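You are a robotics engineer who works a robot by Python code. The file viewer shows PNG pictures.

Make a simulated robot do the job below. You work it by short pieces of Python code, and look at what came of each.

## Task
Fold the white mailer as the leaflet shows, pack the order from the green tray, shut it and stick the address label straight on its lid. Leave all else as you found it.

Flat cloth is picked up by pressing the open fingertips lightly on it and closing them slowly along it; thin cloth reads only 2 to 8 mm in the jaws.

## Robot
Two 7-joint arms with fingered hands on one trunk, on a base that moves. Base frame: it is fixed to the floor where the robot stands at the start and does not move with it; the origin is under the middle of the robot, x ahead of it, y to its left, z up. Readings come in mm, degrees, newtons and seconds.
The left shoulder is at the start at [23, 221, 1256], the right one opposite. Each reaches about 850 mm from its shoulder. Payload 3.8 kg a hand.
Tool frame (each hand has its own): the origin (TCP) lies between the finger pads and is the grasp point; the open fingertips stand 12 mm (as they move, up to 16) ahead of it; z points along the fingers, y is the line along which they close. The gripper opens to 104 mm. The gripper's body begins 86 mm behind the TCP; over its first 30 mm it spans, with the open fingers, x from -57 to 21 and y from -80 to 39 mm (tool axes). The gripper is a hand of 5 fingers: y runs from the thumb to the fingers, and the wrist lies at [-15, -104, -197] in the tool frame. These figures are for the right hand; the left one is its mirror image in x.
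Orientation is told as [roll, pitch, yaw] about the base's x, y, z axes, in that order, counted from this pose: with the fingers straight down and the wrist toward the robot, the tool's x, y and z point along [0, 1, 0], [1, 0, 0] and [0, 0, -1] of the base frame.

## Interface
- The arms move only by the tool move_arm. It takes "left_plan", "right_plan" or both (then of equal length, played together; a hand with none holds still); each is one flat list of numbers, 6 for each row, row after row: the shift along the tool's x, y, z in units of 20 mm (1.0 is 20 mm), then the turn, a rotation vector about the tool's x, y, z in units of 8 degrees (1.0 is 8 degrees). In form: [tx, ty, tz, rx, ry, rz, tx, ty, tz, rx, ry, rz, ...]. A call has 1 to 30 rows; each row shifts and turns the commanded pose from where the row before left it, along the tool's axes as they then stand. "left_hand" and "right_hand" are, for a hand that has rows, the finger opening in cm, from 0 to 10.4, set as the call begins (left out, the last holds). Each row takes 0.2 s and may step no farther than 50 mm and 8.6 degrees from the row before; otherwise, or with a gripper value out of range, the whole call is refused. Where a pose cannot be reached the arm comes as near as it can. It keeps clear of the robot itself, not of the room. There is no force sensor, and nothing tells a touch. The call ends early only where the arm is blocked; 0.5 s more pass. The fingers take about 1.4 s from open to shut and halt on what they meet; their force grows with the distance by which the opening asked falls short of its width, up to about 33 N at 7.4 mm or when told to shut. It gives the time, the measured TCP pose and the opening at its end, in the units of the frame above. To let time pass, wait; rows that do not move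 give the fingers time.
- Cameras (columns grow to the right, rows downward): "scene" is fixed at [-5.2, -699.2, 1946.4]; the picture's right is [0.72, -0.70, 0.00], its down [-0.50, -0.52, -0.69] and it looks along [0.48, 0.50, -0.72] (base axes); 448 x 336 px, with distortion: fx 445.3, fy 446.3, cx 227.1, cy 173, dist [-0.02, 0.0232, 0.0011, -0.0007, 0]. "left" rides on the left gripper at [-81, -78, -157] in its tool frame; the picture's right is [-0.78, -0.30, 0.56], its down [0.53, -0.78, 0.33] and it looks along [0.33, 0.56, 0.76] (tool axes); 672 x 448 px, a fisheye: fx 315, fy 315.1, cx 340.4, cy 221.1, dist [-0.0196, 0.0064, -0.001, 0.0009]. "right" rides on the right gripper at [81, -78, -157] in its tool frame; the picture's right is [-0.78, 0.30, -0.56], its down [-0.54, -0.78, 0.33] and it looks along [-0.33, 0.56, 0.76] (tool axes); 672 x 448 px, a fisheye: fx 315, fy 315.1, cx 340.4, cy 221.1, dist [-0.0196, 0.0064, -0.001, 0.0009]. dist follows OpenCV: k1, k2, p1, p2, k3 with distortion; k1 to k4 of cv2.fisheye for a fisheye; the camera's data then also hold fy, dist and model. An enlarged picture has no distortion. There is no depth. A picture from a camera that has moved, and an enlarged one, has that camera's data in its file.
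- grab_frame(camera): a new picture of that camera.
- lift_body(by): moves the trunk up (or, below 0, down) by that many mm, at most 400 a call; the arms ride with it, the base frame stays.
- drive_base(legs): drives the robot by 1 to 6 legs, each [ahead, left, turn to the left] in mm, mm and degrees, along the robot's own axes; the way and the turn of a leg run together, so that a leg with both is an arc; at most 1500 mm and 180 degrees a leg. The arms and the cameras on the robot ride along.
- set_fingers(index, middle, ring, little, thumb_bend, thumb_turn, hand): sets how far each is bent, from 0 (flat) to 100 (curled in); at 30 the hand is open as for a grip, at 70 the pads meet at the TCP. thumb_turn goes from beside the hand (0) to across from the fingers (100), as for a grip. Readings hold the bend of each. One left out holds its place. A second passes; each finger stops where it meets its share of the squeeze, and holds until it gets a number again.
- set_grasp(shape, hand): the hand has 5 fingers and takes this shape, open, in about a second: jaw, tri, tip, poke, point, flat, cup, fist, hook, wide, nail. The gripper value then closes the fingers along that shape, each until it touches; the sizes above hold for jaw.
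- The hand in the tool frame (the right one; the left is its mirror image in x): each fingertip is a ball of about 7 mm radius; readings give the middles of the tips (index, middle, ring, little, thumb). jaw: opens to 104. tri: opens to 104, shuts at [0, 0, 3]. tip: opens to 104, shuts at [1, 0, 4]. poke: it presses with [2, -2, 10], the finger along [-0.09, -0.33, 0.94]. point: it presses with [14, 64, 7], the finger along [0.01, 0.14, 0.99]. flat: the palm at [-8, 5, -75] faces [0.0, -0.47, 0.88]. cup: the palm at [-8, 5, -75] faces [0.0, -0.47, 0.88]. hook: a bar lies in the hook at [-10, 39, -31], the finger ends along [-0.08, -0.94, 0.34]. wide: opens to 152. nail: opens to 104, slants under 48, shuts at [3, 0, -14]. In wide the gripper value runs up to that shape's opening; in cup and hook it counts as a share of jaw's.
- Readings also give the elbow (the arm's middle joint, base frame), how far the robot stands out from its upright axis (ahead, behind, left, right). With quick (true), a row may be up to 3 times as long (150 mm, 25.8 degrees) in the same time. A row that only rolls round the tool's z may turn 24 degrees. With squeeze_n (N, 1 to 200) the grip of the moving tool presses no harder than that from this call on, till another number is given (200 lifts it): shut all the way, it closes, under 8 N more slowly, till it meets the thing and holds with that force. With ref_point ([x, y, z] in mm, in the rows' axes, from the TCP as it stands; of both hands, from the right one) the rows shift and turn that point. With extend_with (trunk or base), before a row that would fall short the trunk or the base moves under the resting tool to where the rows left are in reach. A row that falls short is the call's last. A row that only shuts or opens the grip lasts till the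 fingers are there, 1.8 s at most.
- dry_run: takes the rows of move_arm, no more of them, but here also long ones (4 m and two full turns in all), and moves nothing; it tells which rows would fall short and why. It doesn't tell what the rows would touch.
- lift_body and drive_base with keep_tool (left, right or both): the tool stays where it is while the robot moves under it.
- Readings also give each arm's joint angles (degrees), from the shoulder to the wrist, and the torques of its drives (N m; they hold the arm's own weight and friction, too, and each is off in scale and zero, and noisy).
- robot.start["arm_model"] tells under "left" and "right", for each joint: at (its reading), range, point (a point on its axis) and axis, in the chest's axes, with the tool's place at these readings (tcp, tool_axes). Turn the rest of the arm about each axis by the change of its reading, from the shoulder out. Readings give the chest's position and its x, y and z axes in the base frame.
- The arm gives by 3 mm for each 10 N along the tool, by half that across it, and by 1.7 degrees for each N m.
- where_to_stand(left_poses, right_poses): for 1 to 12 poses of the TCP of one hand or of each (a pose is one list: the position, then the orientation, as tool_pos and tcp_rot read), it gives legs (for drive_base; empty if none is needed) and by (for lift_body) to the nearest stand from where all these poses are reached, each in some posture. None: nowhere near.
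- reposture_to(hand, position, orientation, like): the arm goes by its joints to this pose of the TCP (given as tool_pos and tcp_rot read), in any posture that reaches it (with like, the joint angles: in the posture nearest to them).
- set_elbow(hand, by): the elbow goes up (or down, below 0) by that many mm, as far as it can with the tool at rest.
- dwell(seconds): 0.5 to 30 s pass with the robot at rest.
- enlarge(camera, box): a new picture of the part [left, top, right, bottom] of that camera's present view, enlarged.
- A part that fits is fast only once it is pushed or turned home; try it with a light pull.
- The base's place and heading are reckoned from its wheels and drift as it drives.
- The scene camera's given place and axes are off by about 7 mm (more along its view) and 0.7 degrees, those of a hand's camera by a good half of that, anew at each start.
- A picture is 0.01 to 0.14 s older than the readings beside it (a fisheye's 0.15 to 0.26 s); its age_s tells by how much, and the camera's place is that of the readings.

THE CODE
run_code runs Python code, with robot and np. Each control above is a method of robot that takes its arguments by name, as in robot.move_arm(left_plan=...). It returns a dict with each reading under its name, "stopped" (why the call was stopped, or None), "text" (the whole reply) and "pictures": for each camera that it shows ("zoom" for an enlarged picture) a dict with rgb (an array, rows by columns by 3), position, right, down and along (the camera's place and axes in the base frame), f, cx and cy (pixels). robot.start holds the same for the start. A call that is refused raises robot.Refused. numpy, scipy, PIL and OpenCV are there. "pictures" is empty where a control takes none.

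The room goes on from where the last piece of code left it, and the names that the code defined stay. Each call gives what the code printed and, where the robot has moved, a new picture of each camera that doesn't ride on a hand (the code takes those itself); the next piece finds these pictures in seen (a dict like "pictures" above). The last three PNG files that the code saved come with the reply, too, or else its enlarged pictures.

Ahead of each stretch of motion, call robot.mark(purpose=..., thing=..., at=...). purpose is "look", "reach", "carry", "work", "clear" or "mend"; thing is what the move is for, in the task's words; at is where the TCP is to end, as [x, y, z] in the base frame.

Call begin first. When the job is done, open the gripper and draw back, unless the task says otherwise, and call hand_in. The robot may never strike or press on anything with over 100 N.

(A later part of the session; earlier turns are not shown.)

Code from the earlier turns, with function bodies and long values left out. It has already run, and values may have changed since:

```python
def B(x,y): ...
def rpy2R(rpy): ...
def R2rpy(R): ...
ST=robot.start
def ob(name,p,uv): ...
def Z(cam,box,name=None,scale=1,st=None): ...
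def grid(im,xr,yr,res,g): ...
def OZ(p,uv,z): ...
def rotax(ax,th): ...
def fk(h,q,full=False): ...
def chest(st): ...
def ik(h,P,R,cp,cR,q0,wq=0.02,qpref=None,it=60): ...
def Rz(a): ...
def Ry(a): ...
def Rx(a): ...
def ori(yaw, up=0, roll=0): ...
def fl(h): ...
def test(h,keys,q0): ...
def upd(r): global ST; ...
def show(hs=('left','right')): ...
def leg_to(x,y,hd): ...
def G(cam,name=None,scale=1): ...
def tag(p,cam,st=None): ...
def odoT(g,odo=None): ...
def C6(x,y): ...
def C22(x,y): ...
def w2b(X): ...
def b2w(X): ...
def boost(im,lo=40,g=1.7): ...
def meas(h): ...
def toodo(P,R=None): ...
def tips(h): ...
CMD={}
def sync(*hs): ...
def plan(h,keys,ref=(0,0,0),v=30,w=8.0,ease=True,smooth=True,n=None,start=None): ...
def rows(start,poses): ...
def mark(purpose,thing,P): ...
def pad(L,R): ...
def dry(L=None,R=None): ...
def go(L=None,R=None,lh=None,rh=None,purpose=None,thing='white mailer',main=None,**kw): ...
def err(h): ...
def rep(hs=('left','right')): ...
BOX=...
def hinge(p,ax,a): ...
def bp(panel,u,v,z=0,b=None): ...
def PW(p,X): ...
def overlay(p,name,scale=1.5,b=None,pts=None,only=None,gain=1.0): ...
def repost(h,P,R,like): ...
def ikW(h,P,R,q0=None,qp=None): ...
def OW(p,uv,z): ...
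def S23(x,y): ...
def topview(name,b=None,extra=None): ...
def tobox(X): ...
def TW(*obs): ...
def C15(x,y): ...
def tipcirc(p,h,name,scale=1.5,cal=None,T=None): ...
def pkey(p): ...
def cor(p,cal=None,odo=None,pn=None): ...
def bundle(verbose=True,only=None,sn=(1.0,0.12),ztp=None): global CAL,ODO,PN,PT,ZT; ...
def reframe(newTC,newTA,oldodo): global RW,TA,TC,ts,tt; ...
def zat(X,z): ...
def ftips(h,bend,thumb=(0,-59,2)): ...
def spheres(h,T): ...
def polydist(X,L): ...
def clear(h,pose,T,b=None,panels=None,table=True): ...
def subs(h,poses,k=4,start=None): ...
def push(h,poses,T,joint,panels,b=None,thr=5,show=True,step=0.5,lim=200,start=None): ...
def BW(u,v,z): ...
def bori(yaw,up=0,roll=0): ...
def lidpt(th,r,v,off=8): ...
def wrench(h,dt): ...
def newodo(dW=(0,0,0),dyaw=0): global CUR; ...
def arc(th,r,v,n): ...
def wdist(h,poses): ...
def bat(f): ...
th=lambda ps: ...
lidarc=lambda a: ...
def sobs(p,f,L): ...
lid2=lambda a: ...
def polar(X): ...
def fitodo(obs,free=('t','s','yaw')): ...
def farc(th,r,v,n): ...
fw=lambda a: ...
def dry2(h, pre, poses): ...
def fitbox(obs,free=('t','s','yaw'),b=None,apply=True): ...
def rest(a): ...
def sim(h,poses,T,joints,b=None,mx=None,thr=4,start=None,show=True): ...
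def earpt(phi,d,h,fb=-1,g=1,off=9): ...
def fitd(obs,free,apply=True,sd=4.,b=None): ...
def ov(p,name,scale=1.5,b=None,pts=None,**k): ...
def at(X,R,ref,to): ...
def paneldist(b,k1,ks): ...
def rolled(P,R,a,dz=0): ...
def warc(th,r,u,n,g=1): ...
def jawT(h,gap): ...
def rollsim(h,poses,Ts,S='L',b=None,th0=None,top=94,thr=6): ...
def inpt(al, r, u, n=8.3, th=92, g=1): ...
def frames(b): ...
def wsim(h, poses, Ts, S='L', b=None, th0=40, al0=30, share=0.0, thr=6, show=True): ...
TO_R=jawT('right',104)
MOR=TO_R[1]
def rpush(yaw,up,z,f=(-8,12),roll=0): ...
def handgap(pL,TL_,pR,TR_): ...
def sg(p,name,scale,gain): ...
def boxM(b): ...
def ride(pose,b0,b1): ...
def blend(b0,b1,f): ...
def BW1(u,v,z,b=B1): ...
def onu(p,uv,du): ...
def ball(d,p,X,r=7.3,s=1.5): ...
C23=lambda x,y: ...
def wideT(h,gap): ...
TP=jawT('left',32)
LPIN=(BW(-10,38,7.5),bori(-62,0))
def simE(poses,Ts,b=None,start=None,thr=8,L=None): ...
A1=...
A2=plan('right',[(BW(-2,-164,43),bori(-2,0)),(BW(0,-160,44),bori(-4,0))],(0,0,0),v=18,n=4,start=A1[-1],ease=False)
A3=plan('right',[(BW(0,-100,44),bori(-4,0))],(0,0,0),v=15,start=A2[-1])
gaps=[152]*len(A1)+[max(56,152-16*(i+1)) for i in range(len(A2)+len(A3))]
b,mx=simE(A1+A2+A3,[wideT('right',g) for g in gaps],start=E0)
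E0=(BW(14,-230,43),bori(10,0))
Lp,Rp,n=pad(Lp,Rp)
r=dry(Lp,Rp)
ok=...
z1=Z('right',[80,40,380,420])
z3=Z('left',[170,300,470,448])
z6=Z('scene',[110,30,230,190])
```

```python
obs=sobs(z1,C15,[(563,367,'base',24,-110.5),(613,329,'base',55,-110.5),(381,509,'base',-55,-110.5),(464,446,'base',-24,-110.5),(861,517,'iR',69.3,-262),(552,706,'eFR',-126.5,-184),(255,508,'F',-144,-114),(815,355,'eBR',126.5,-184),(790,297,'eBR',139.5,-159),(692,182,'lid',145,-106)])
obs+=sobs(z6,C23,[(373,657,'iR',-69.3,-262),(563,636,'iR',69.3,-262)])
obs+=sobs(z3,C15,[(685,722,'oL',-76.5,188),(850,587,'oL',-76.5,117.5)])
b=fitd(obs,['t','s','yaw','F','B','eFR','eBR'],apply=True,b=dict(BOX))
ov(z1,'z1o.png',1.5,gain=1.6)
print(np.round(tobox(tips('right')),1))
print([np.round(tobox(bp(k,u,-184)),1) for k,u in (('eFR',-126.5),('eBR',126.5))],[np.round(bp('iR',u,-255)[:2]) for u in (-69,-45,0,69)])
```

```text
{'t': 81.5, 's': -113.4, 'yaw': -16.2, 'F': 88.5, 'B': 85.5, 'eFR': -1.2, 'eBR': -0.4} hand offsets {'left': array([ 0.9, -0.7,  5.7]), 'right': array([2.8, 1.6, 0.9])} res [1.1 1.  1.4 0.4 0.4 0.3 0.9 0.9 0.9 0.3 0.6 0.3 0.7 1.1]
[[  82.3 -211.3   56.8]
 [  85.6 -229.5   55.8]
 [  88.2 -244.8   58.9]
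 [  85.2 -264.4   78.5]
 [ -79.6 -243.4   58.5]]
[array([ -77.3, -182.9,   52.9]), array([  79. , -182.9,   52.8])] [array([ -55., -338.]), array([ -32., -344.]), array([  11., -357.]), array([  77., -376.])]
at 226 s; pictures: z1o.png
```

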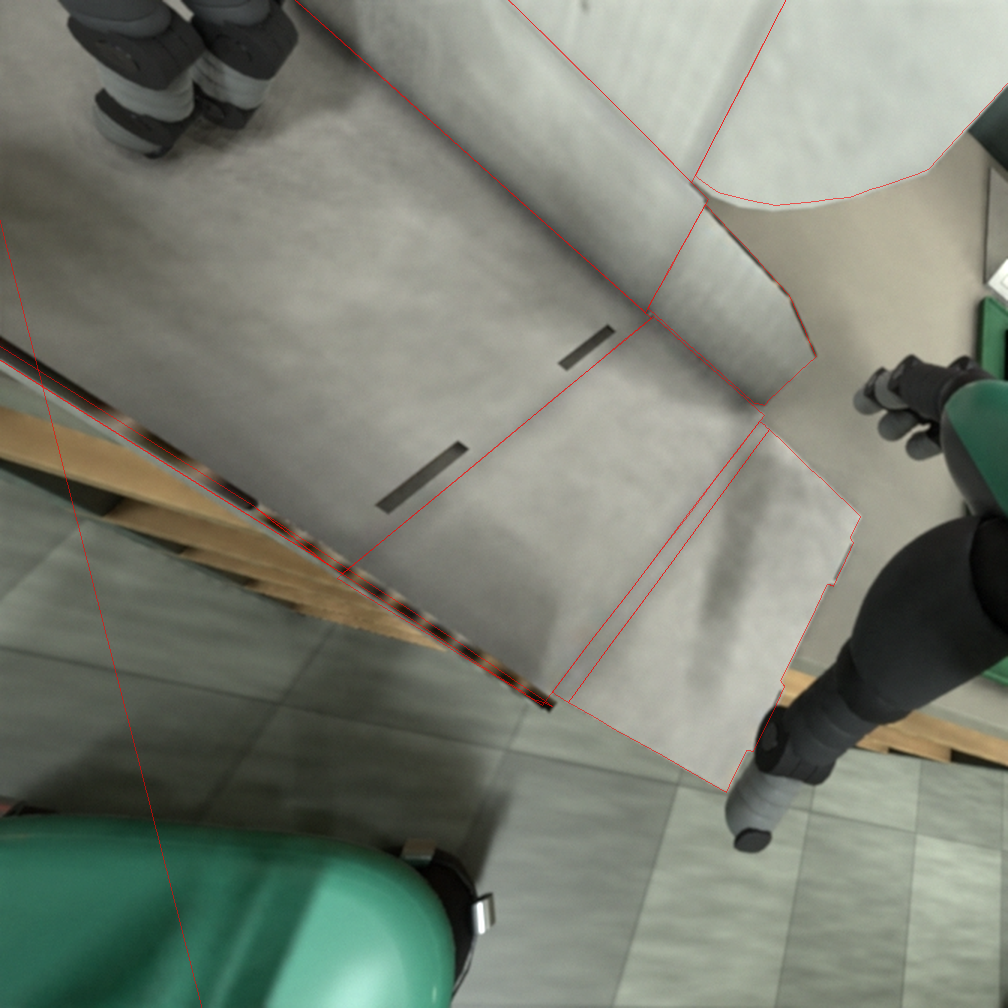

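```python
TWD=np.array(ST['right_fingertips'])
def wideT(h,gap):
    if gap<=104: return jawT(h,gap)
    f=(gap-104)/48;T=jawT('right',104)*(1-f)+TWD*f;return T*[-1,1,1] if h=='left' else T
LPIN=CMD['left']
A1=plan('right',[(BW(15,-218,41),bori(10,0)),(BW(14,-190,41),bori(10,0)),(BW(-6,-186,41),bori(9,0)),(BW(-13,-167,41),bori(0,0))],(0,0,0),v=19,w=6)
A2=plan('right',[(BW(-3,-164,43),bori(-2,0)),(BW(0,-160,44),bori(-4,0))],(0,0,0),v=18,n=5,start=A1[-1],ease=False)
A3=plan('right',[(BW(0,-101,44),bori(-4,0))],(0,0,0),v=15,start=A2[-1])
gaps=[152]*len(A1)+[max(57,152-14*(i+1)) for i in range(len(A2)+len(A3))]
BOX.update(eFR=0,eBR=0)
b,mx=simE(A1+A2+A3,[wideT('right',g) for g in gaps]);print(mx,gaps)
dry(None,A1+A2+A3)
```

```text
0 0 0 idx [  88. -205.   55.] th [ -74. -239.   56.] {} 179
1 0 0 idx [  95. -191.   55.] th [ -66. -226.   55.] {'eBR': (7.0, 'index')} 168
2 0 0 idx [  94. -175.   55.] th [ -67. -210.   55.] {'eBR': (1.9, 'index')} 152
3 0 12 idx [  85. -166.   55.] th [ -76. -200.   55.] {'eBR': (0.1, 'index'), 'eFR': (6.8, 'thumb')} 141
4 0 24 idx [  73. -165.   55.] th [ -89. -194.   55.] {'eBR': (0.0, 'index'), 'eFR': (6.7, 'thumb')} 133
5 0 30 idx [  70. -162.   55.] th [ -94. -176.   55.] {'eBR': (0.2, 'index'), 'eFR': (5.9, 'thumb')} 115
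6 0 35 idx [  69. -159.   55.] th [ -96. -166.   55.] {'eBR': (0.1, 'index'), 'eFR': (5.3, 'thumb')} 105
7 5 37 idx [  65. -159.   50.] th [ -86. -164.   51.] {'eBR': (0.2, 'index'), 'eFR': (-0.0, 'thumb')} 105
8 16 40 idx [  62. -159.   46.] th [ -77. -163.   47.] {'eBR': (0.3, 'index'), 'eFR': (0.0, 'thumb')} 104
9 28 41 idx [  58. -159.   42.] th [ -67. -161.   42.] {'eBR': (0.1, 'index'), 'eFR': (0.1, 'thumb')} 103
10 38 42 idx [  54. -159.   40.] th [ -57. -159.   41.] {'eBR': (0.3, 'index'), 'eFR': (0.2, 'thumb')} 102
11 46 45 idx [  48. -156.   41.] th [ -49. -156.   42.] {'eBR': (-0.0, 'index'), 'eFR': (-0.0, 'thumb')} 99
12 58 56 idx [  41. -148.   40.] th [ -42. -148.   42.] {'eBR': (0.0, 'index'), 'eFR': (0.3, 'thumb')} 92
13 78 74 idx [  36. -133.   40.] th [ -36. -134.   42.] {'eBR': (0.1, 'index'), 'eFR': (0.3, 'thumb')} 79
14 102 96 idx [  36. -119.   40.] th [ -36. -120.   42.] {'eBR': (0.2, 'index'), 'eFR': (0.2, 'thumb')} 67
15 124 120 idx [  36. -105.   40.] th [ -36. -106.   42.] {'eBR': (0.2, 'index'), 'eFR': (0.0, 'thumb')} 55
16 134 130 idx [ 36. -97.  40.] th [-36. -98.  42.] {'eBR': (0.2, 'index'), 'eFR': (0.3, 'thumb')} 49
{'eFR': 133.5, 'eBR': 130.0} [152, 152, 152, 152, 152, 152, 152, 138, 124, 110, 96, 82, 68, 57, 57, 57, 57]
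dry 17 rows: every row is in reach
right fingertips at the last pose, as now bent (base frame): [[730.0, 319.0, 906.0], [719.0, 305.0, 906.0], [709.0, 293.0, 909.0], [694.0, 283.0, 929.0], [598.0, 417.0, 907.0]]
at 226 s; pictures: scene
```

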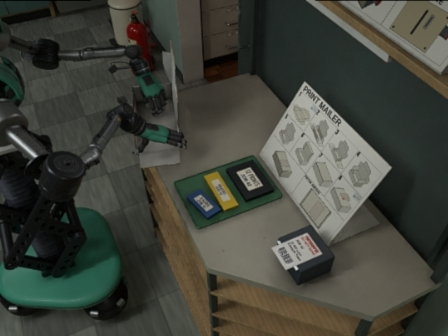

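```python
A1=plan('right',[(BW(15,-218,35),bori(10,0)),(BW(14,-190,32),bori(10,0)),(BW(-6,-186,32),bori(9,0)),(BW(-13,-167,32),bori(0,0))],(0,0,0),v=19,w=6)
A2=plan('right',[(BW(-3,-164,40),bori(-2,0)),(BW(0,-160,44),bori(-4,0))],(0,0,0),v=18,n=5,start=A1[-1],ease=False)
A3=plan('right',[(BW(0,-101,44),bori(-4,0))],(0,0,0),v=15,start=A2[-1])
go(None,A1,purpose='work',thing='white mailer: right ears')
pR=G('right');ov(pR,'r0.png',1.5,b=dict(BOX,eBR=35))
print(np.round(tobox(tips('right')),1))
```

```text
[[  68.1 -163.1   42.9]
 [  68.3 -179.4   41.7]
 [  69.3 -195.5   45.4]
 [  64.9 -214.7   66.9]
 [ -96.1 -174.9   44.2]]
at 228 s; pictures: scene, r0.png
```

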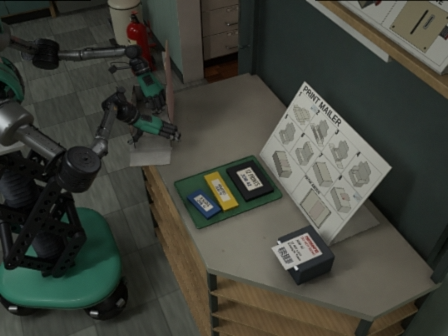

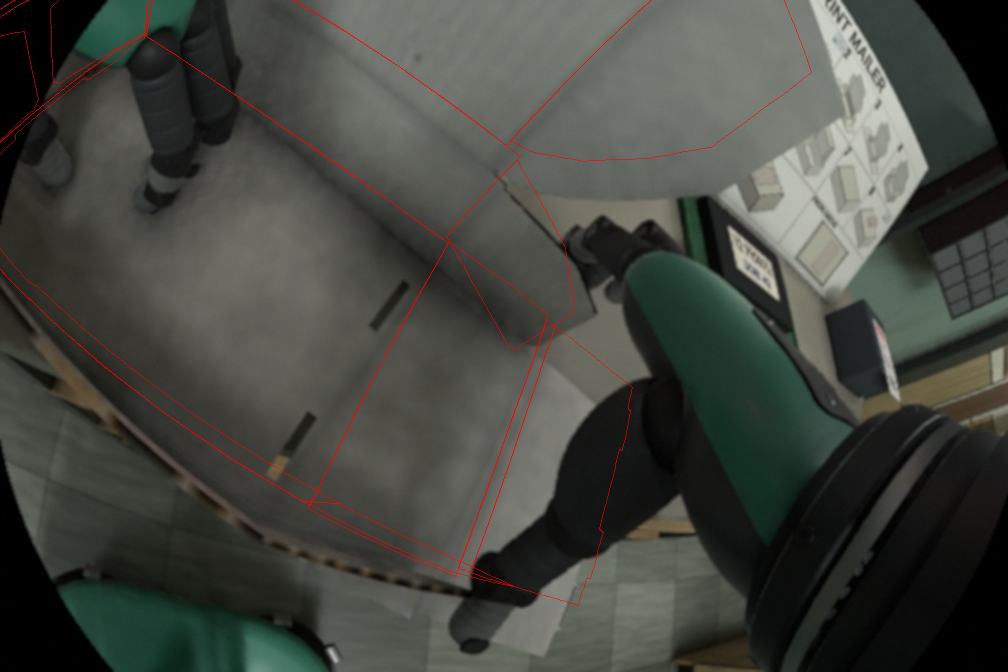

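```python
z1=Z('right',[130,90,430,448]);sg(z1,'z1.png',1.5,1.8)
z6=Z('scene',[110,60,210,180]);sg(z6,'z6.png',2.3,1.5)
pL=G('left');ov(pL,'l.png',1.5)
rep()
```

```text
t 227.8 stopped None chest [208.9, 614.8, 1258.0]
left W [ 75.4 -74.3  14.2] [  0.2   0.6 -79.6] err [ 0.1 -0.5  6.7] [ 0.6 -0.1 -0.2] gap 34.6 bend [58.0, 58.0, 58.0, 58.0, 56.0, 100.0]
   q [41.2, 18.1, -39.9, 74.2, 64.5, -72.8, -52.5] tq [10.3, -0.77, 2.05, 2.28, 0.18, 0.65, -0.08]
   tipsW [[73.0, -98.9, 9.4], [90.3, -95.4, 10.3], [107.5, -92.4, 14.6], [121.3, -91.0, 26.2], [71.4, -45.7, 12.3]]
right W [  20.8 -272.4   29.2] [  0.3   0.1 -15.5] err [-2.  -3.2 -2.8] [0.3 0.  0.8] gap 151.0 bend [14.0, 16.0, 13.0, 0.0, 0.0, 100.0]
   q [49.1, 48.9, -73.3, 115.0, 21.1, -80.0, 83.8] tq [13.08, 0.03, 6.03, 4.67, -0.73, 0.63, 0.45]
   tipsW [[101.4, -289.1, 42.9], [97.0, -304.8, 41.7], [93.4, -320.5, 45.4], [83.8, -337.7, 66.9], [-59.6, -254.5, 44.2]]
at 228 s; pictures: z1.png, z6.png, l.png
```

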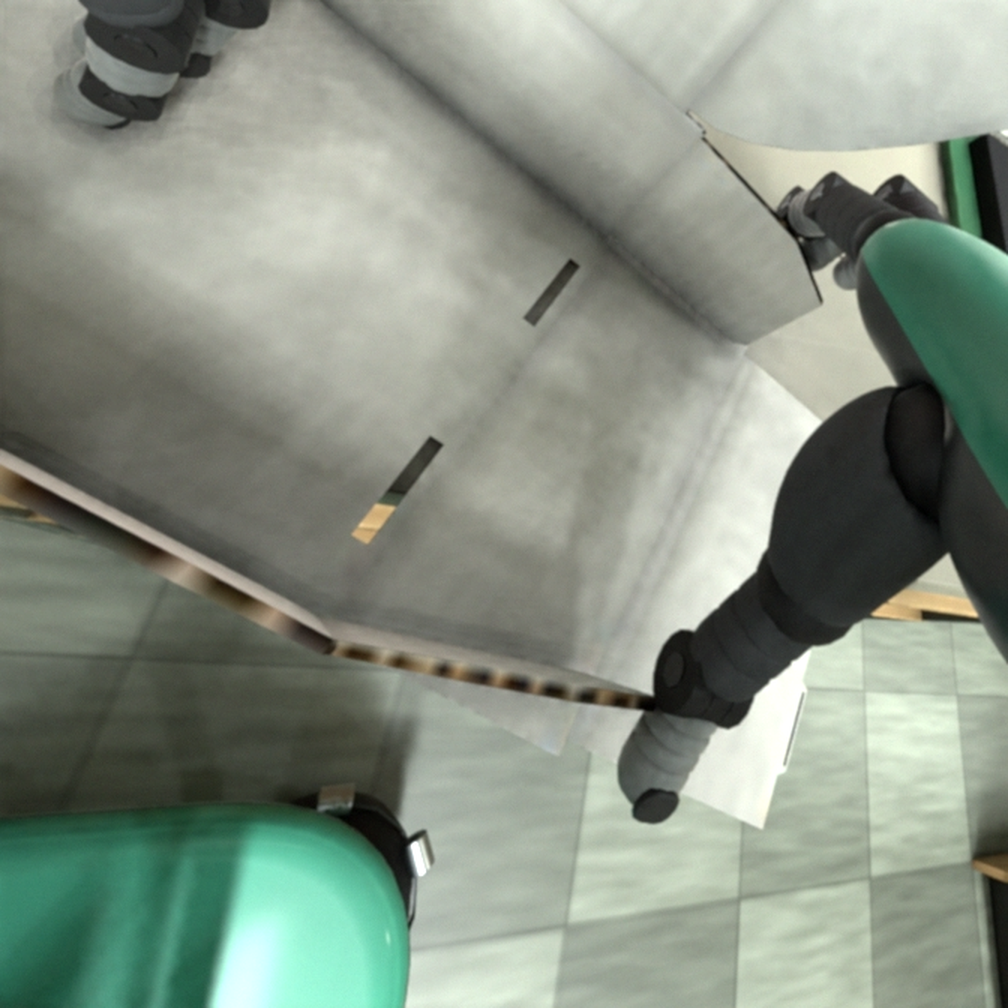

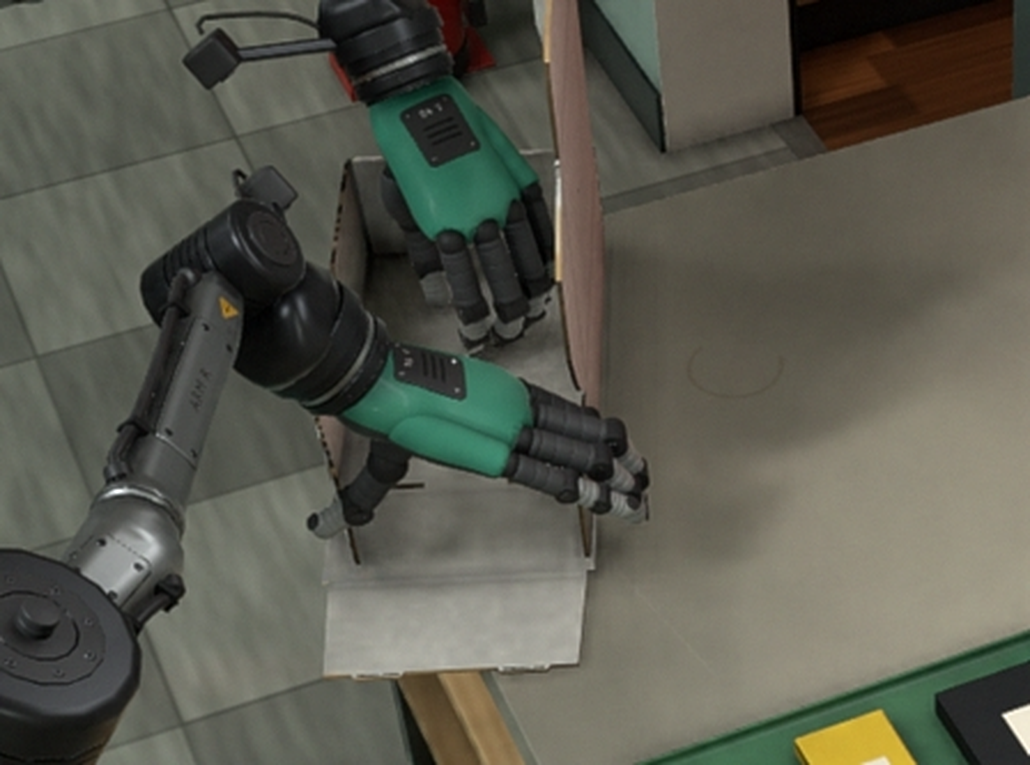

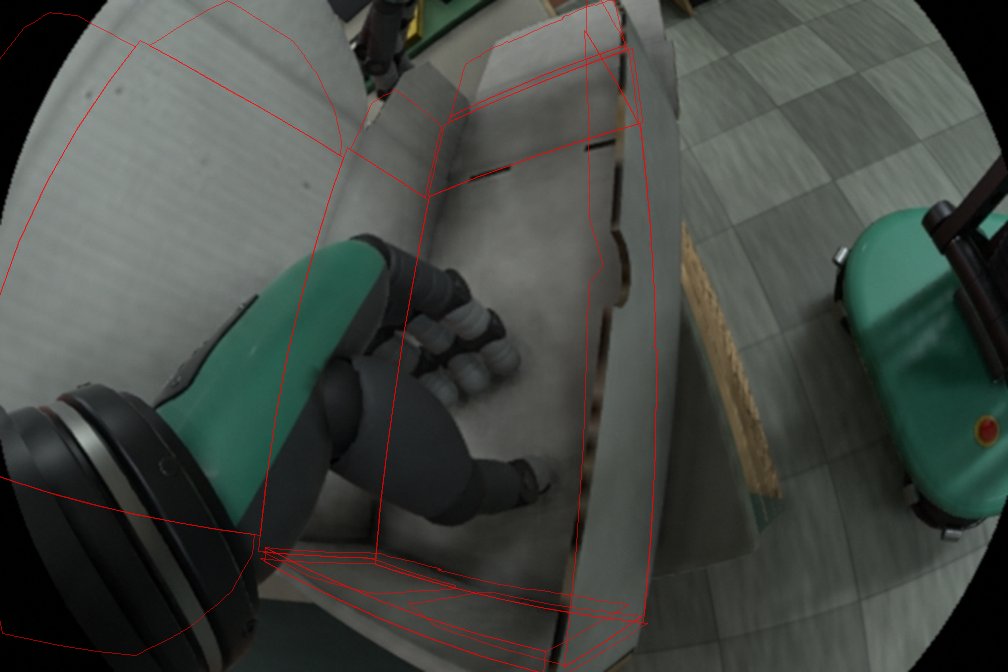

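```python
obs=sobs(z1,C15,[(530,322,'base',24,-110.5),(575,262,'base',55,-110.5),(360,540,'base',-55,-110.5),(436,440,'base',-24,-110.5),(764,828,'iR',-69.3,-262),(559,755,'oR',-76.5,-188),(330,648,'F',-144,-114),(821,302,'eBR',126.5,-184),(688,112,'lid',145,-106)])
obs+=sobs(z6,C23,[(325,675,'iR',-69.3,-262),(578,662,'iR',69.3,-262),(358,562,'eFR',-126.5,-184),(588,555,'eBR',126.5,-184),(349,160,'oL',-76.5,188)])
b=fitd(obs,['t','s','yaw','F','B','eFR','eBR'],apply=True,b=dict(BOX,yaw=-22))
ov(z1,'z1o.png',1.5,gain=1.6)
print(np.round(tobox(tips('right')),1),np.round(tobox(tips('left')),1),tobox(CMD['right'][0]))
print([np.round(tobox(bp(k,u,-184)),1) for k,u in (('eFR',-126.5),('eBR',126.5))],[np.round(bp('iR',u,-255)[:2]) for u in (-69,-45,0,69)])
print({k:v for k,v in clear('right',meas('right'),TWD).items() if v[0]<15},{k:v for k,v in clear('left',meas('left'),TP).items() if v[0]<25})
```

```text
{'t': 74.3, 's': -110.5, 'yaw': -21.6, 'F': 88.4, 'B': 89.8, 'eFR': 21.0, 'eBR': 1.7} hand offsets {'right': array([ 1.3, -3.2, -1.1])} res [ 1.1  0.6  1.4  0.9  1.5  0.7  0.4  1.2  0.9  2.7  2.8 24.7 23.5  0.5]
[[  91.  -156.1   42.9]
 [  92.7 -172.3   41.7]
 [  95.2 -188.2   45.4]
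 [  92.6 -207.7   66.9]
 [ -71.4 -183.2   44.2]] [[ -5.5  10.2   9.4]
 [  9.4  19.9  10.3]
 [ 24.3  29.   14.6]
 [ 36.5  35.4  26.2]
 [-26.6  59.2  12.3]] [  10.5 -166.5   32. ]
[array([ -51.1, -178.3,   53.7]), array([  72.7, -182.9,   53. ])] [array([ -83., -321.]), array([ -61., -330.]), array([ -19., -346.]), array([  45., -371.])]
{'wR': (14.6, 'index', [151, -156, 6]), 'eBR': (-7.5, 'index', [142, -155, -1]), 'eFR': (3.0, 'thumb', [-140, -175, -11])} {'base': (0.1, 'middle', [9, 20, 8]), 'F': (23.3, 'thumb', [-155, 64, 38]), 'B': (21.0, 'little', [132, 24, 31]), 'lid': (23.6, 'little', [132, 24, 31]), 'table': (2.7, 'middle')}
at 228 s; pictures: z1o.png
```

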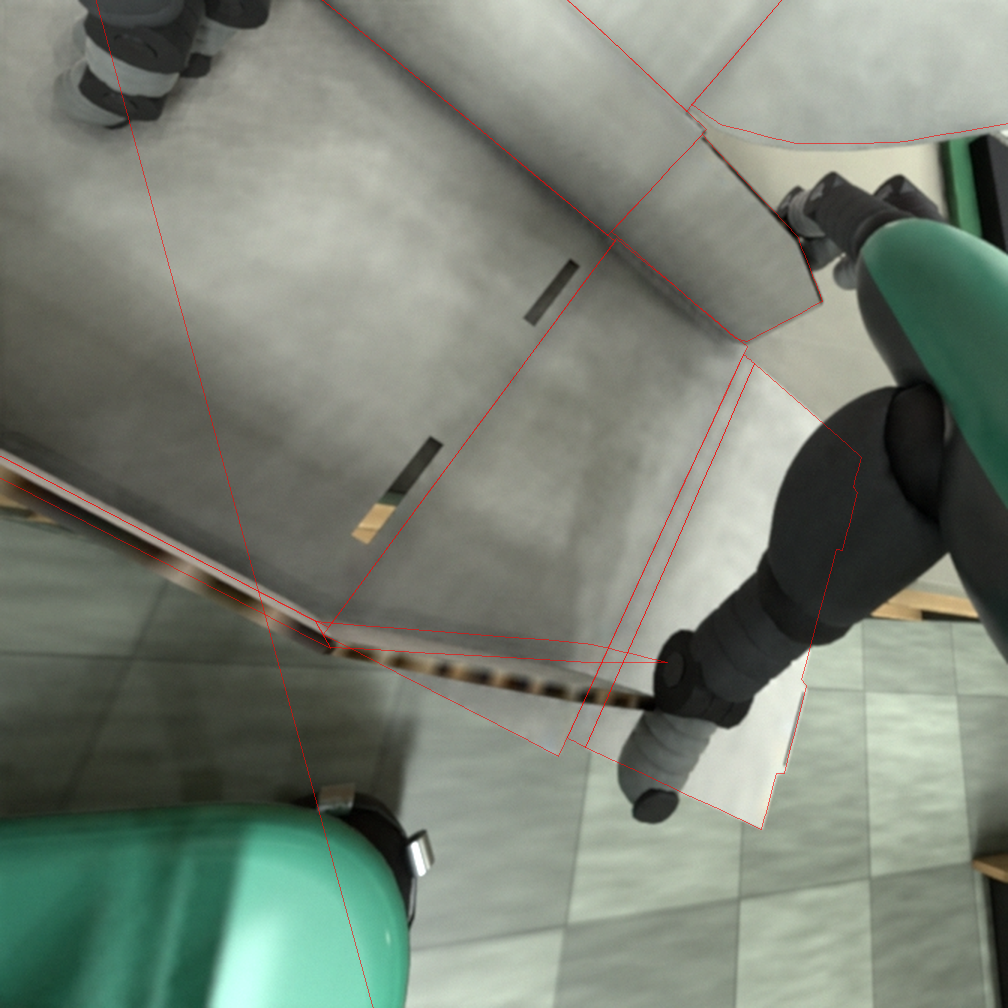

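```python
BOX.update(eFR=15,eBR=2,B=88)
cl=CMD['left'];Lp=plan('left',[(cl[0]+[0,0,-3],Rz(-16.2)@ori(-63,-2.5))],(0,0,0),v=1.5,ease=False)
print(R2rpy(cl[1]),R2rpy(Lp[-1][1]))
A2=plan('right',[(BW(6,-164,37),bori(0,0)),(BW(2,-163,41),bori(-3,0)),(BW(0,-162,43),bori(-4,0))],(0,0,0),v=3,w=2.5,n=6,ease=False)
A3=plan('right',[(BW(0,-101,44),bori(-4,0))],(0,0,0),v=15,start=A2[-1])
print(len(A2),[np.round(tobox(a[0])).tolist() for a in A2])
go(Lp,A2,rh=5.7,purpose='work',thing='white mailer: right ears',main='right')
rep()
print(np.round(tobox(tips('right')),1))
z1=Z('right',[130,90,430,448]);ov(z1,'z1o.png',1.5,gain=1.6,b=dict(BOX,eFR=45,eBR=45))
z6=Z('scene',[110,60,210,180]);ov(z6,'z6.png',2.3,b=dict(BOX,eFR=45,eBR=45))
```

```text
[  0.    0.  -79.3] [  0.   -2.5 -79.2]
6 [[9.0, -165.0, 34.0], [7.0, -164.0, 35.0], [6.0, -163.0, 37.0], [4.0, -162.0, 39.0], [2.0, -162.0, 41.0], [-0.0, -161.0, 43.0]]
t 230.4 stopped None chest [207.8, 615.6, 1258.4]
left W [ 76.1 -73.3  13.8] [  0.5  -2.  -79.2] err [0.8 0.6 9.3] [ 0.6 -0.4  0.1] gap 31.6 bend [58.0, 58.0, 58.0, 58.0, 59.0, 100.0]
   q [40.2, 18.5, -38.7, 74.4, 66.1, -71.5, -54.1] tq [5.3, -0.97, -0.49, 0.03, -0.31, 0.53, -0.15]
   tipsW [[74.6, -97.3, 11.0], [91.2, -94.4, 11.0], [108.3, -91.1, 15.4], [121.9, -89.1, 27.1], [72.7, -52.1, 10.5]]
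right W [  15.2 -259.7   42.7] [  0.    0.1 -25.7] err [ 0.2  0.4 -0.3] [ 0.   0.1 -0. ] gap 57.7 bend [42.0, 49.0, 48.0, 48.0, 50.0, 100.0]
   q [49.0, 43.9, -71.9, 114.7, 20.1, -91.2, 91.5] tq [12.99, 1.23, 5.09, 4.08, -0.77, -0.07, 0.08]
   tipsW [[57.7, -273.1, 38.6], [41.4, -284.8, 38.8], [35.9, -299.3, 42.3], [30.7, -313.8, 54.8], [-16.3, -243.9, 40.1]]
[[  44.5 -157.3   38.6]
 [  33.6 -174.2   38.8]
 [  33.8 -189.7   42.3]
 [  34.4 -205.1   54.8]
 [ -35.1 -157.4   40.1]]
at 230 s; pictures: scene, z1o.png, z6.png
```

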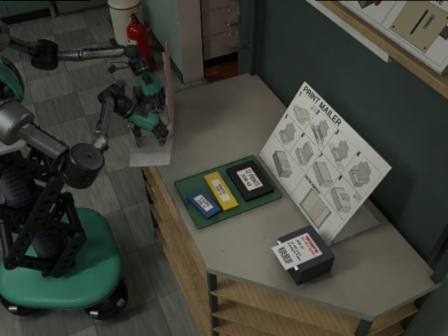

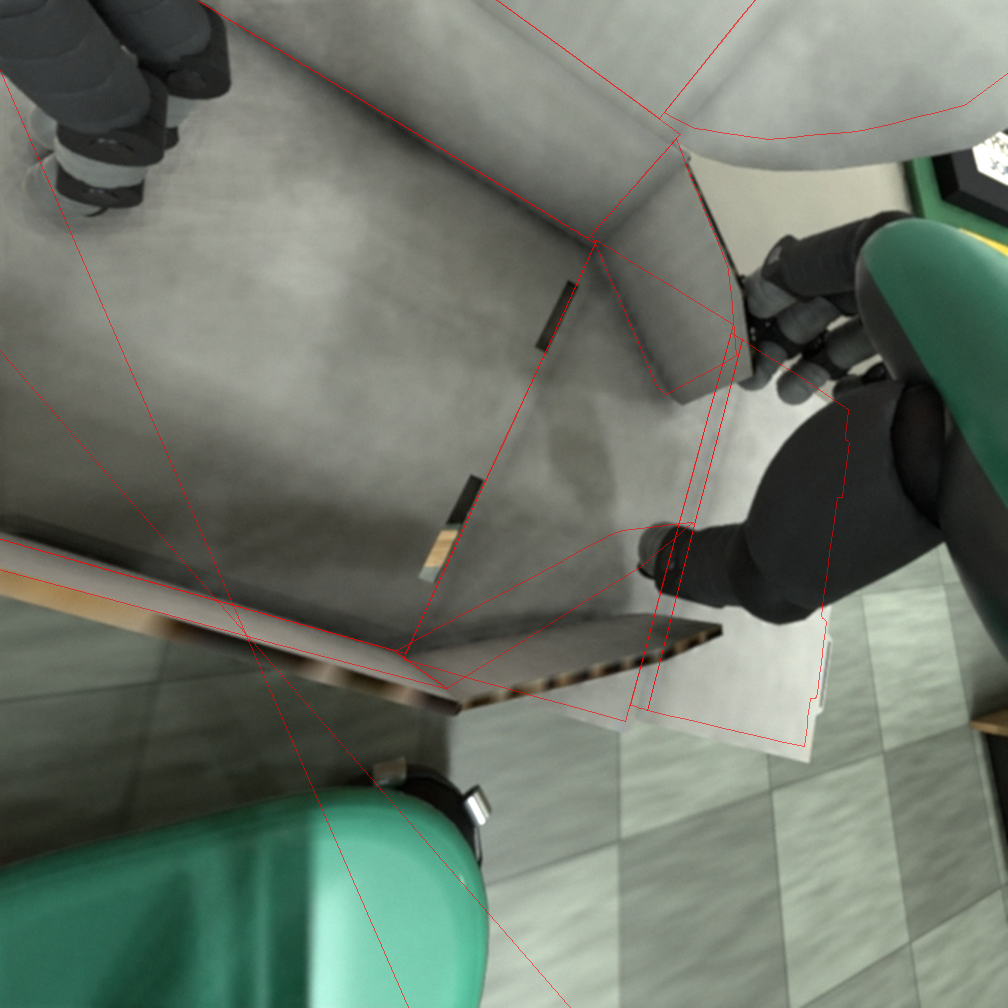

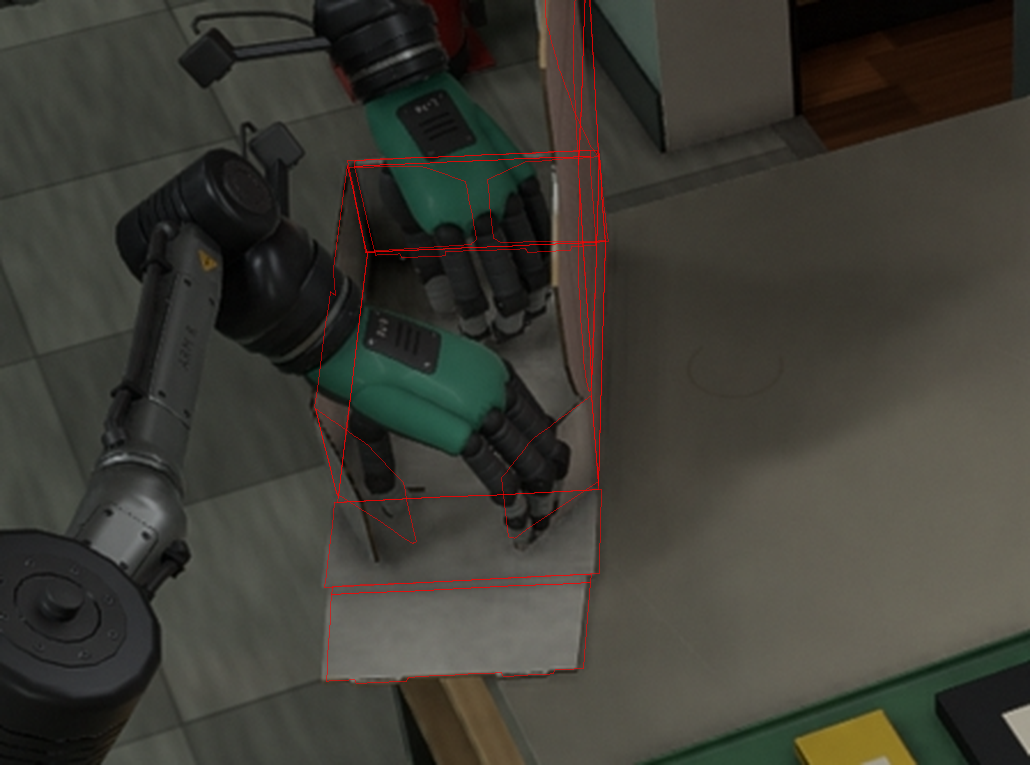

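```python
obs=sobs(z1,C15,[(541,349,'base',24,-110.5),(572,283,'base',55,-110.5),(426,580,'base',-55,-110.5),(476,478,'base',-24,-110.5),(810,762,'iR',-69.3,-262),(458,708,'F',-144,-114),(722,629,'eFR',-126.5,-184),(751,375,'eBR',126.5,-184),(688,160,'B',145,-114)])
obs+=sobs(z6,C23,[(323,680,'iR',-69.3,-262),(577,668,'iR',69.3,-262),(349,160,'oL',-76.5,188)])
b=fitd(obs,['t','s','yaw','F','B','eFR','eBR'],apply=True,b=dict(BOX,eFR=28,eBR=42))
print(np.round(tobox(tips('right')),1),tobox(CMD['right'][0]))
print([np.round(tobox(bp(k,u,-184)),1) for k,u in (('eFR',-126.5),('eBR',126.5))])
B1=plan('right',[(BW(6,-178,43),bori(-4,0)),(BW(6,-200,42),bori(-4,0))],(0,0,0),v=14,ease=False)
B2=plan('right',[(BW(0,-201,40),bori(-4,0)),(BW(-2,-196,39),bori(-4,0))],(0,0,0),v=4,n=4,ease=False,start=B1[-1])
B3=plan('right',[(BW(-1,-150,39),None)],(0,0,0),v=16,ease=False,start=B2[-1])
B4=plan('right',[(BW(0,-146,43),None)],(0,0,0),v=2,n=4,ease=False,start=B3[-1])
B5=plan('right',[(BW(0,-101,44),None)],(0,0,0),v=13,start=B4[-1])
gaps=[57]*len(B1)+[min(112,57+14*(i+1)) for i in range(len(B2))]+[112]*len(B3)+[max(57,112-12*(i+1)) for i in range(len(B4+B5))]
LPIN=CMD['left']
for ps in B1+B2[:1]: print(clear('right',ps,jawT('right',57),None,['eFR'])['eFR'])
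b,mx=simE(B2+B3+B4+B5,[wideT('right',g) for g in gaps[len(B1):]],b=dict(BOX,eBR=26),start=B1[-1]);print(mx,gaps)
```

```text
{'t': 74.7, 's': -110.2, 'yaw': -22.4, 'F': 88.1, 'B': 92.4, 'eFR': 25.5, 'eBR': 39.3} hand offsets {'right': array([ 3.5,  0.8, -1. ])} res [1.5 0.4 0.1 0.5 0.7 0.5 0.8 0.5 0.5 1.2 0.7 1. ]
[[  46.4 -157.    38.6]
 [  35.8 -174.    38.8]
 [  36.2 -189.6   42.3]
 [  37.  -205.    54.8]
 [ -33.1 -158.2   40.1]] [   2.  -161.4   43. ]
[array([ -46.3, -176.1,   53.9]), array([  28.4, -167.2,   51.1])]
(4.1, 'thumb', [-133, -181, 14])
(4.1, 'thumb', [-133, -192, 10])
(10.3, 'thumb', [-132, -203, 3])
(9.5, 'thumb', [-131, -203, 1])
0 16 17 idx [  46. -197.   38.] th [ -40. -197.   39.] {'eBR': (6.0, 'index')} 131
1 16 17 idx [  50. -198.   37.] th [ -50. -197.   38.] {'eBR': (6.4, 'index'), 'eFR': (4.2, 'thumb')} 130
2 16 17 idx [  56. -196.   36.] th [ -58. -194.   37.] {'eBR': (4.6, 'index'), 'eFR': (0.3, 'thumb')} 128
3 16 17 idx [  61. -193.   39.] th [ -66. -190.   39.] {'eBR': (3.5, 'index'), 'eFR': (1.2, 'thumb')} 125
4 22 22 idx [  61. -178.   39.] th [ -65. -175.   39.] {'eBR': (0.4, 'index'), 'eFR': (0.5, 'thumb')} 111
5 32 29 idx [  62. -163.   39.] th [ -65. -160.   39.] {'eBR': (0.3, 'index'), 'eFR': (0.2, 'thumb')} 97
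6 47 41 idx [  62. -147.   39.] th [ -65. -145.   39.] {'eBR': (0.1, 'index'), 'eFR': (0.1, 'thumb')} 84
7 53 46 idx [  57. -146.   37.] th [ -59. -144.   38.] {'eBR': (0.2, 'index'), 'eFR': (0.2, 'thumb')} 83
8 58 49 idx [  51. -145.   38.] th [ -52. -143.   38.] {'eBR': (0.2, 'index'), 'eFR': (0.0, 'thumb')} 83
9 62 54 idx [  45. -143.   39.] th [ -46. -143.   39.] {'eBR': (0.1, 'index'), 'eFR': (0.0, 'thumb')} 82
10 66 60 idx [  39. -142.   39.] th [ -40. -142.   40.] {'eBR': (0.2, 'index'), 'eFR': (0.2, 'thumb')} 82
11 75 70 idx [  36. -136.   39.] th [ -36. -137.   41.] {'eBR': (0.2, 'index'), 'eFR': (0.2, 'thumb')} 77
12 92 86 idx [  36. -125.   40.] th [ -36. -126.   41.] {'eBR': (0.1, 'index'), 'eFR': (0.1, 'thumb')} 68
13 110 110 idx [  36. -114.   40.] th [ -36. -115.   41.] {'eBR': (0.0, 'index'), 'eFR': (0.2, 'thumb')} 59
14 125 130 idx [  36. -103.   40.] th [ -36. -104.   41.] {'wR': (6.5, 'middle'), 'eBR': (0.1, 'index'), 'eFR': (-0.0, 'thumb')} 51
15 133 139 idx [ 36. -97.  40.] th [-36. -98.  42.] {'B': (7.6, 'middle'), 'wR': (6.5, 'middle'), 'eBR': (0.2, 'index'), 'eFR': (0.2, 'thumb')} 46
{'eFR': 132.96551708249797, 'eBR': 139.0} [57, 57, 57, 71, 85, 99, 112, 112, 112, 112, 100, 88, 76, 64, 57, 57, 57, 57, 57]
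at 230 s; pictures: none, as the robot has not moved
```

```python
B3=plan('right',[(BW(-2,-153,39),None)],(0,0,0),v=16,ease=False,start=B2[-1])
go(None,B1,purpose='mend',thing='white mailer: right ears')
go(None,B2+B3,rh=11.2,purpose='work',thing='white mailer: right ears')
print(np.round(tobox(tips('right')),1),ST['right_finger_gap'])
z1=Z('right',[130,90,430,448]);ov(z1,'z1o.png',1.5,gain=1.6,b=dict(BOX,eFR=35,eBR=35))
```

```text
[[  60.6 -151.    37.9]
 [  60.8 -169.2   35.6]
 [  60.5 -185.8   39.3]
 [  55.9 -200.5   59.4]
 [ -64.6 -148.8   37.2]] 113.7
at 234 s; pictures: scene, z1o.png
```

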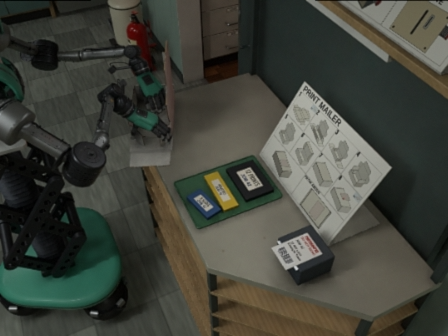

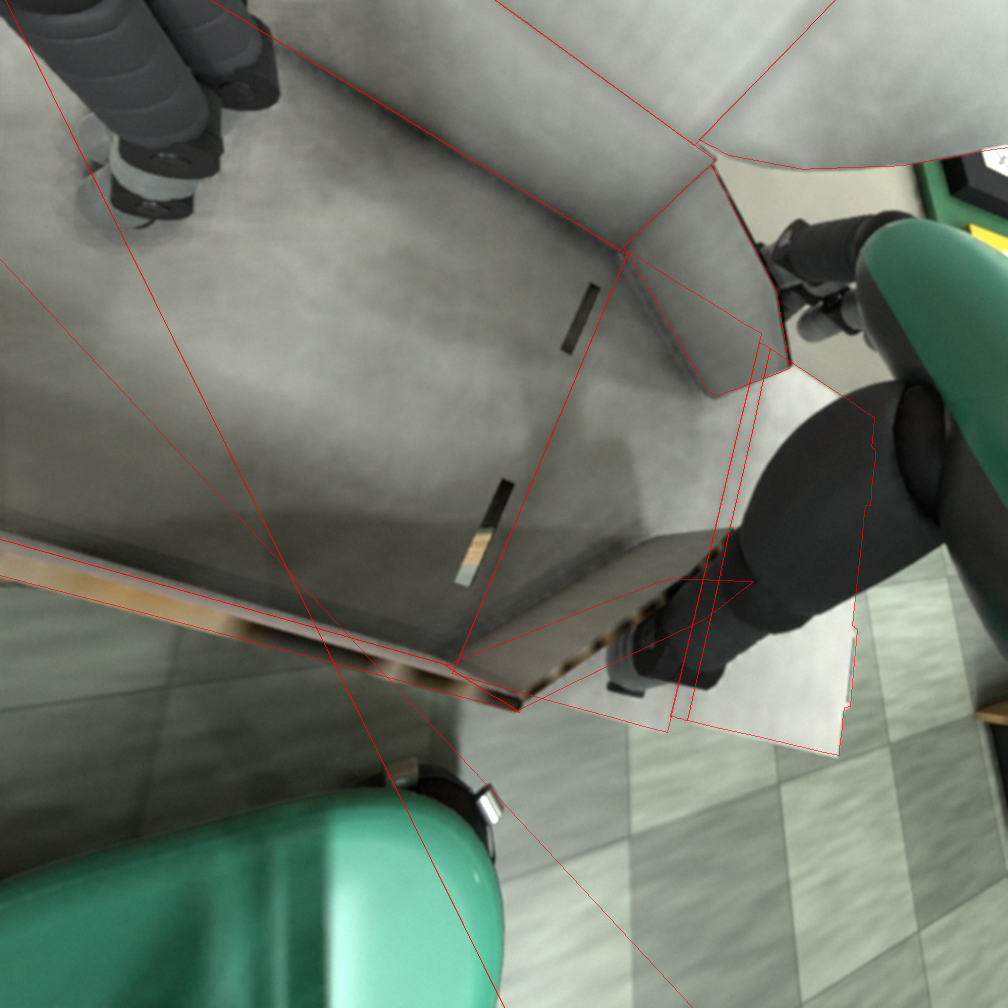

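```python
B4=plan('right',[(BW(0,-147,43),None)],(0,0,0),v=2,n=4,ease=False)
B5=plan('right',[(BW(0,-101,44),None)],(0,0,0),v=12,start=B4[-1])
go(None,B4+B5,rh=5.6,purpose='work',thing='white mailer: right ears')
rep(['right']);print(np.round(tobox(tips('right')),1),ST['right_finger_gap'])
z1=Z('right',[130,90,470,448]);ov(z1,'z1o.png',1.5,gain=1.6,b=dict(BOX,eFR=130,eBR=130))
pL=G('left');ov(pL,'l.png',1.5,b=dict(BOX,eFR=130,eBR=130))
```

```text
t 236.6 stopped None chest [208.2, 614.8, 1257.4]
right W [  37.7 -205.    43.3] [  0.1   0.  -26.6] err [ 1.3 -2.  -0.7] [ 0.1 -0.  -0.1] gap 48.8 bend [51.0, 50.0, 48.0, 48.0, 51.0, 100.0]
   q [52.1, 31.8, -73.2, 105.5, 19.1, -94.9, 92.4] tq [13.86, -1.33, 5.37, 4.46, -0.83, 0.31, 0.13]
   tipsW [[69.0, -214.2, 38.5], [63.1, -229.7, 39.0], [57.6, -245.7, 43.5], [52.4, -260.5, 55.5], [11.5, -191.5, 41.1]]
[[  34.4  -98.3   38.5]
 [  34.8 -114.9   39. ]
 [  35.9 -131.8   43.5]
 [  36.7 -147.5   55.5]
 [ -27.4  -99.2   41.1]] 48.8
at 237 s; pictures: scene, z1o.png, l.png
```

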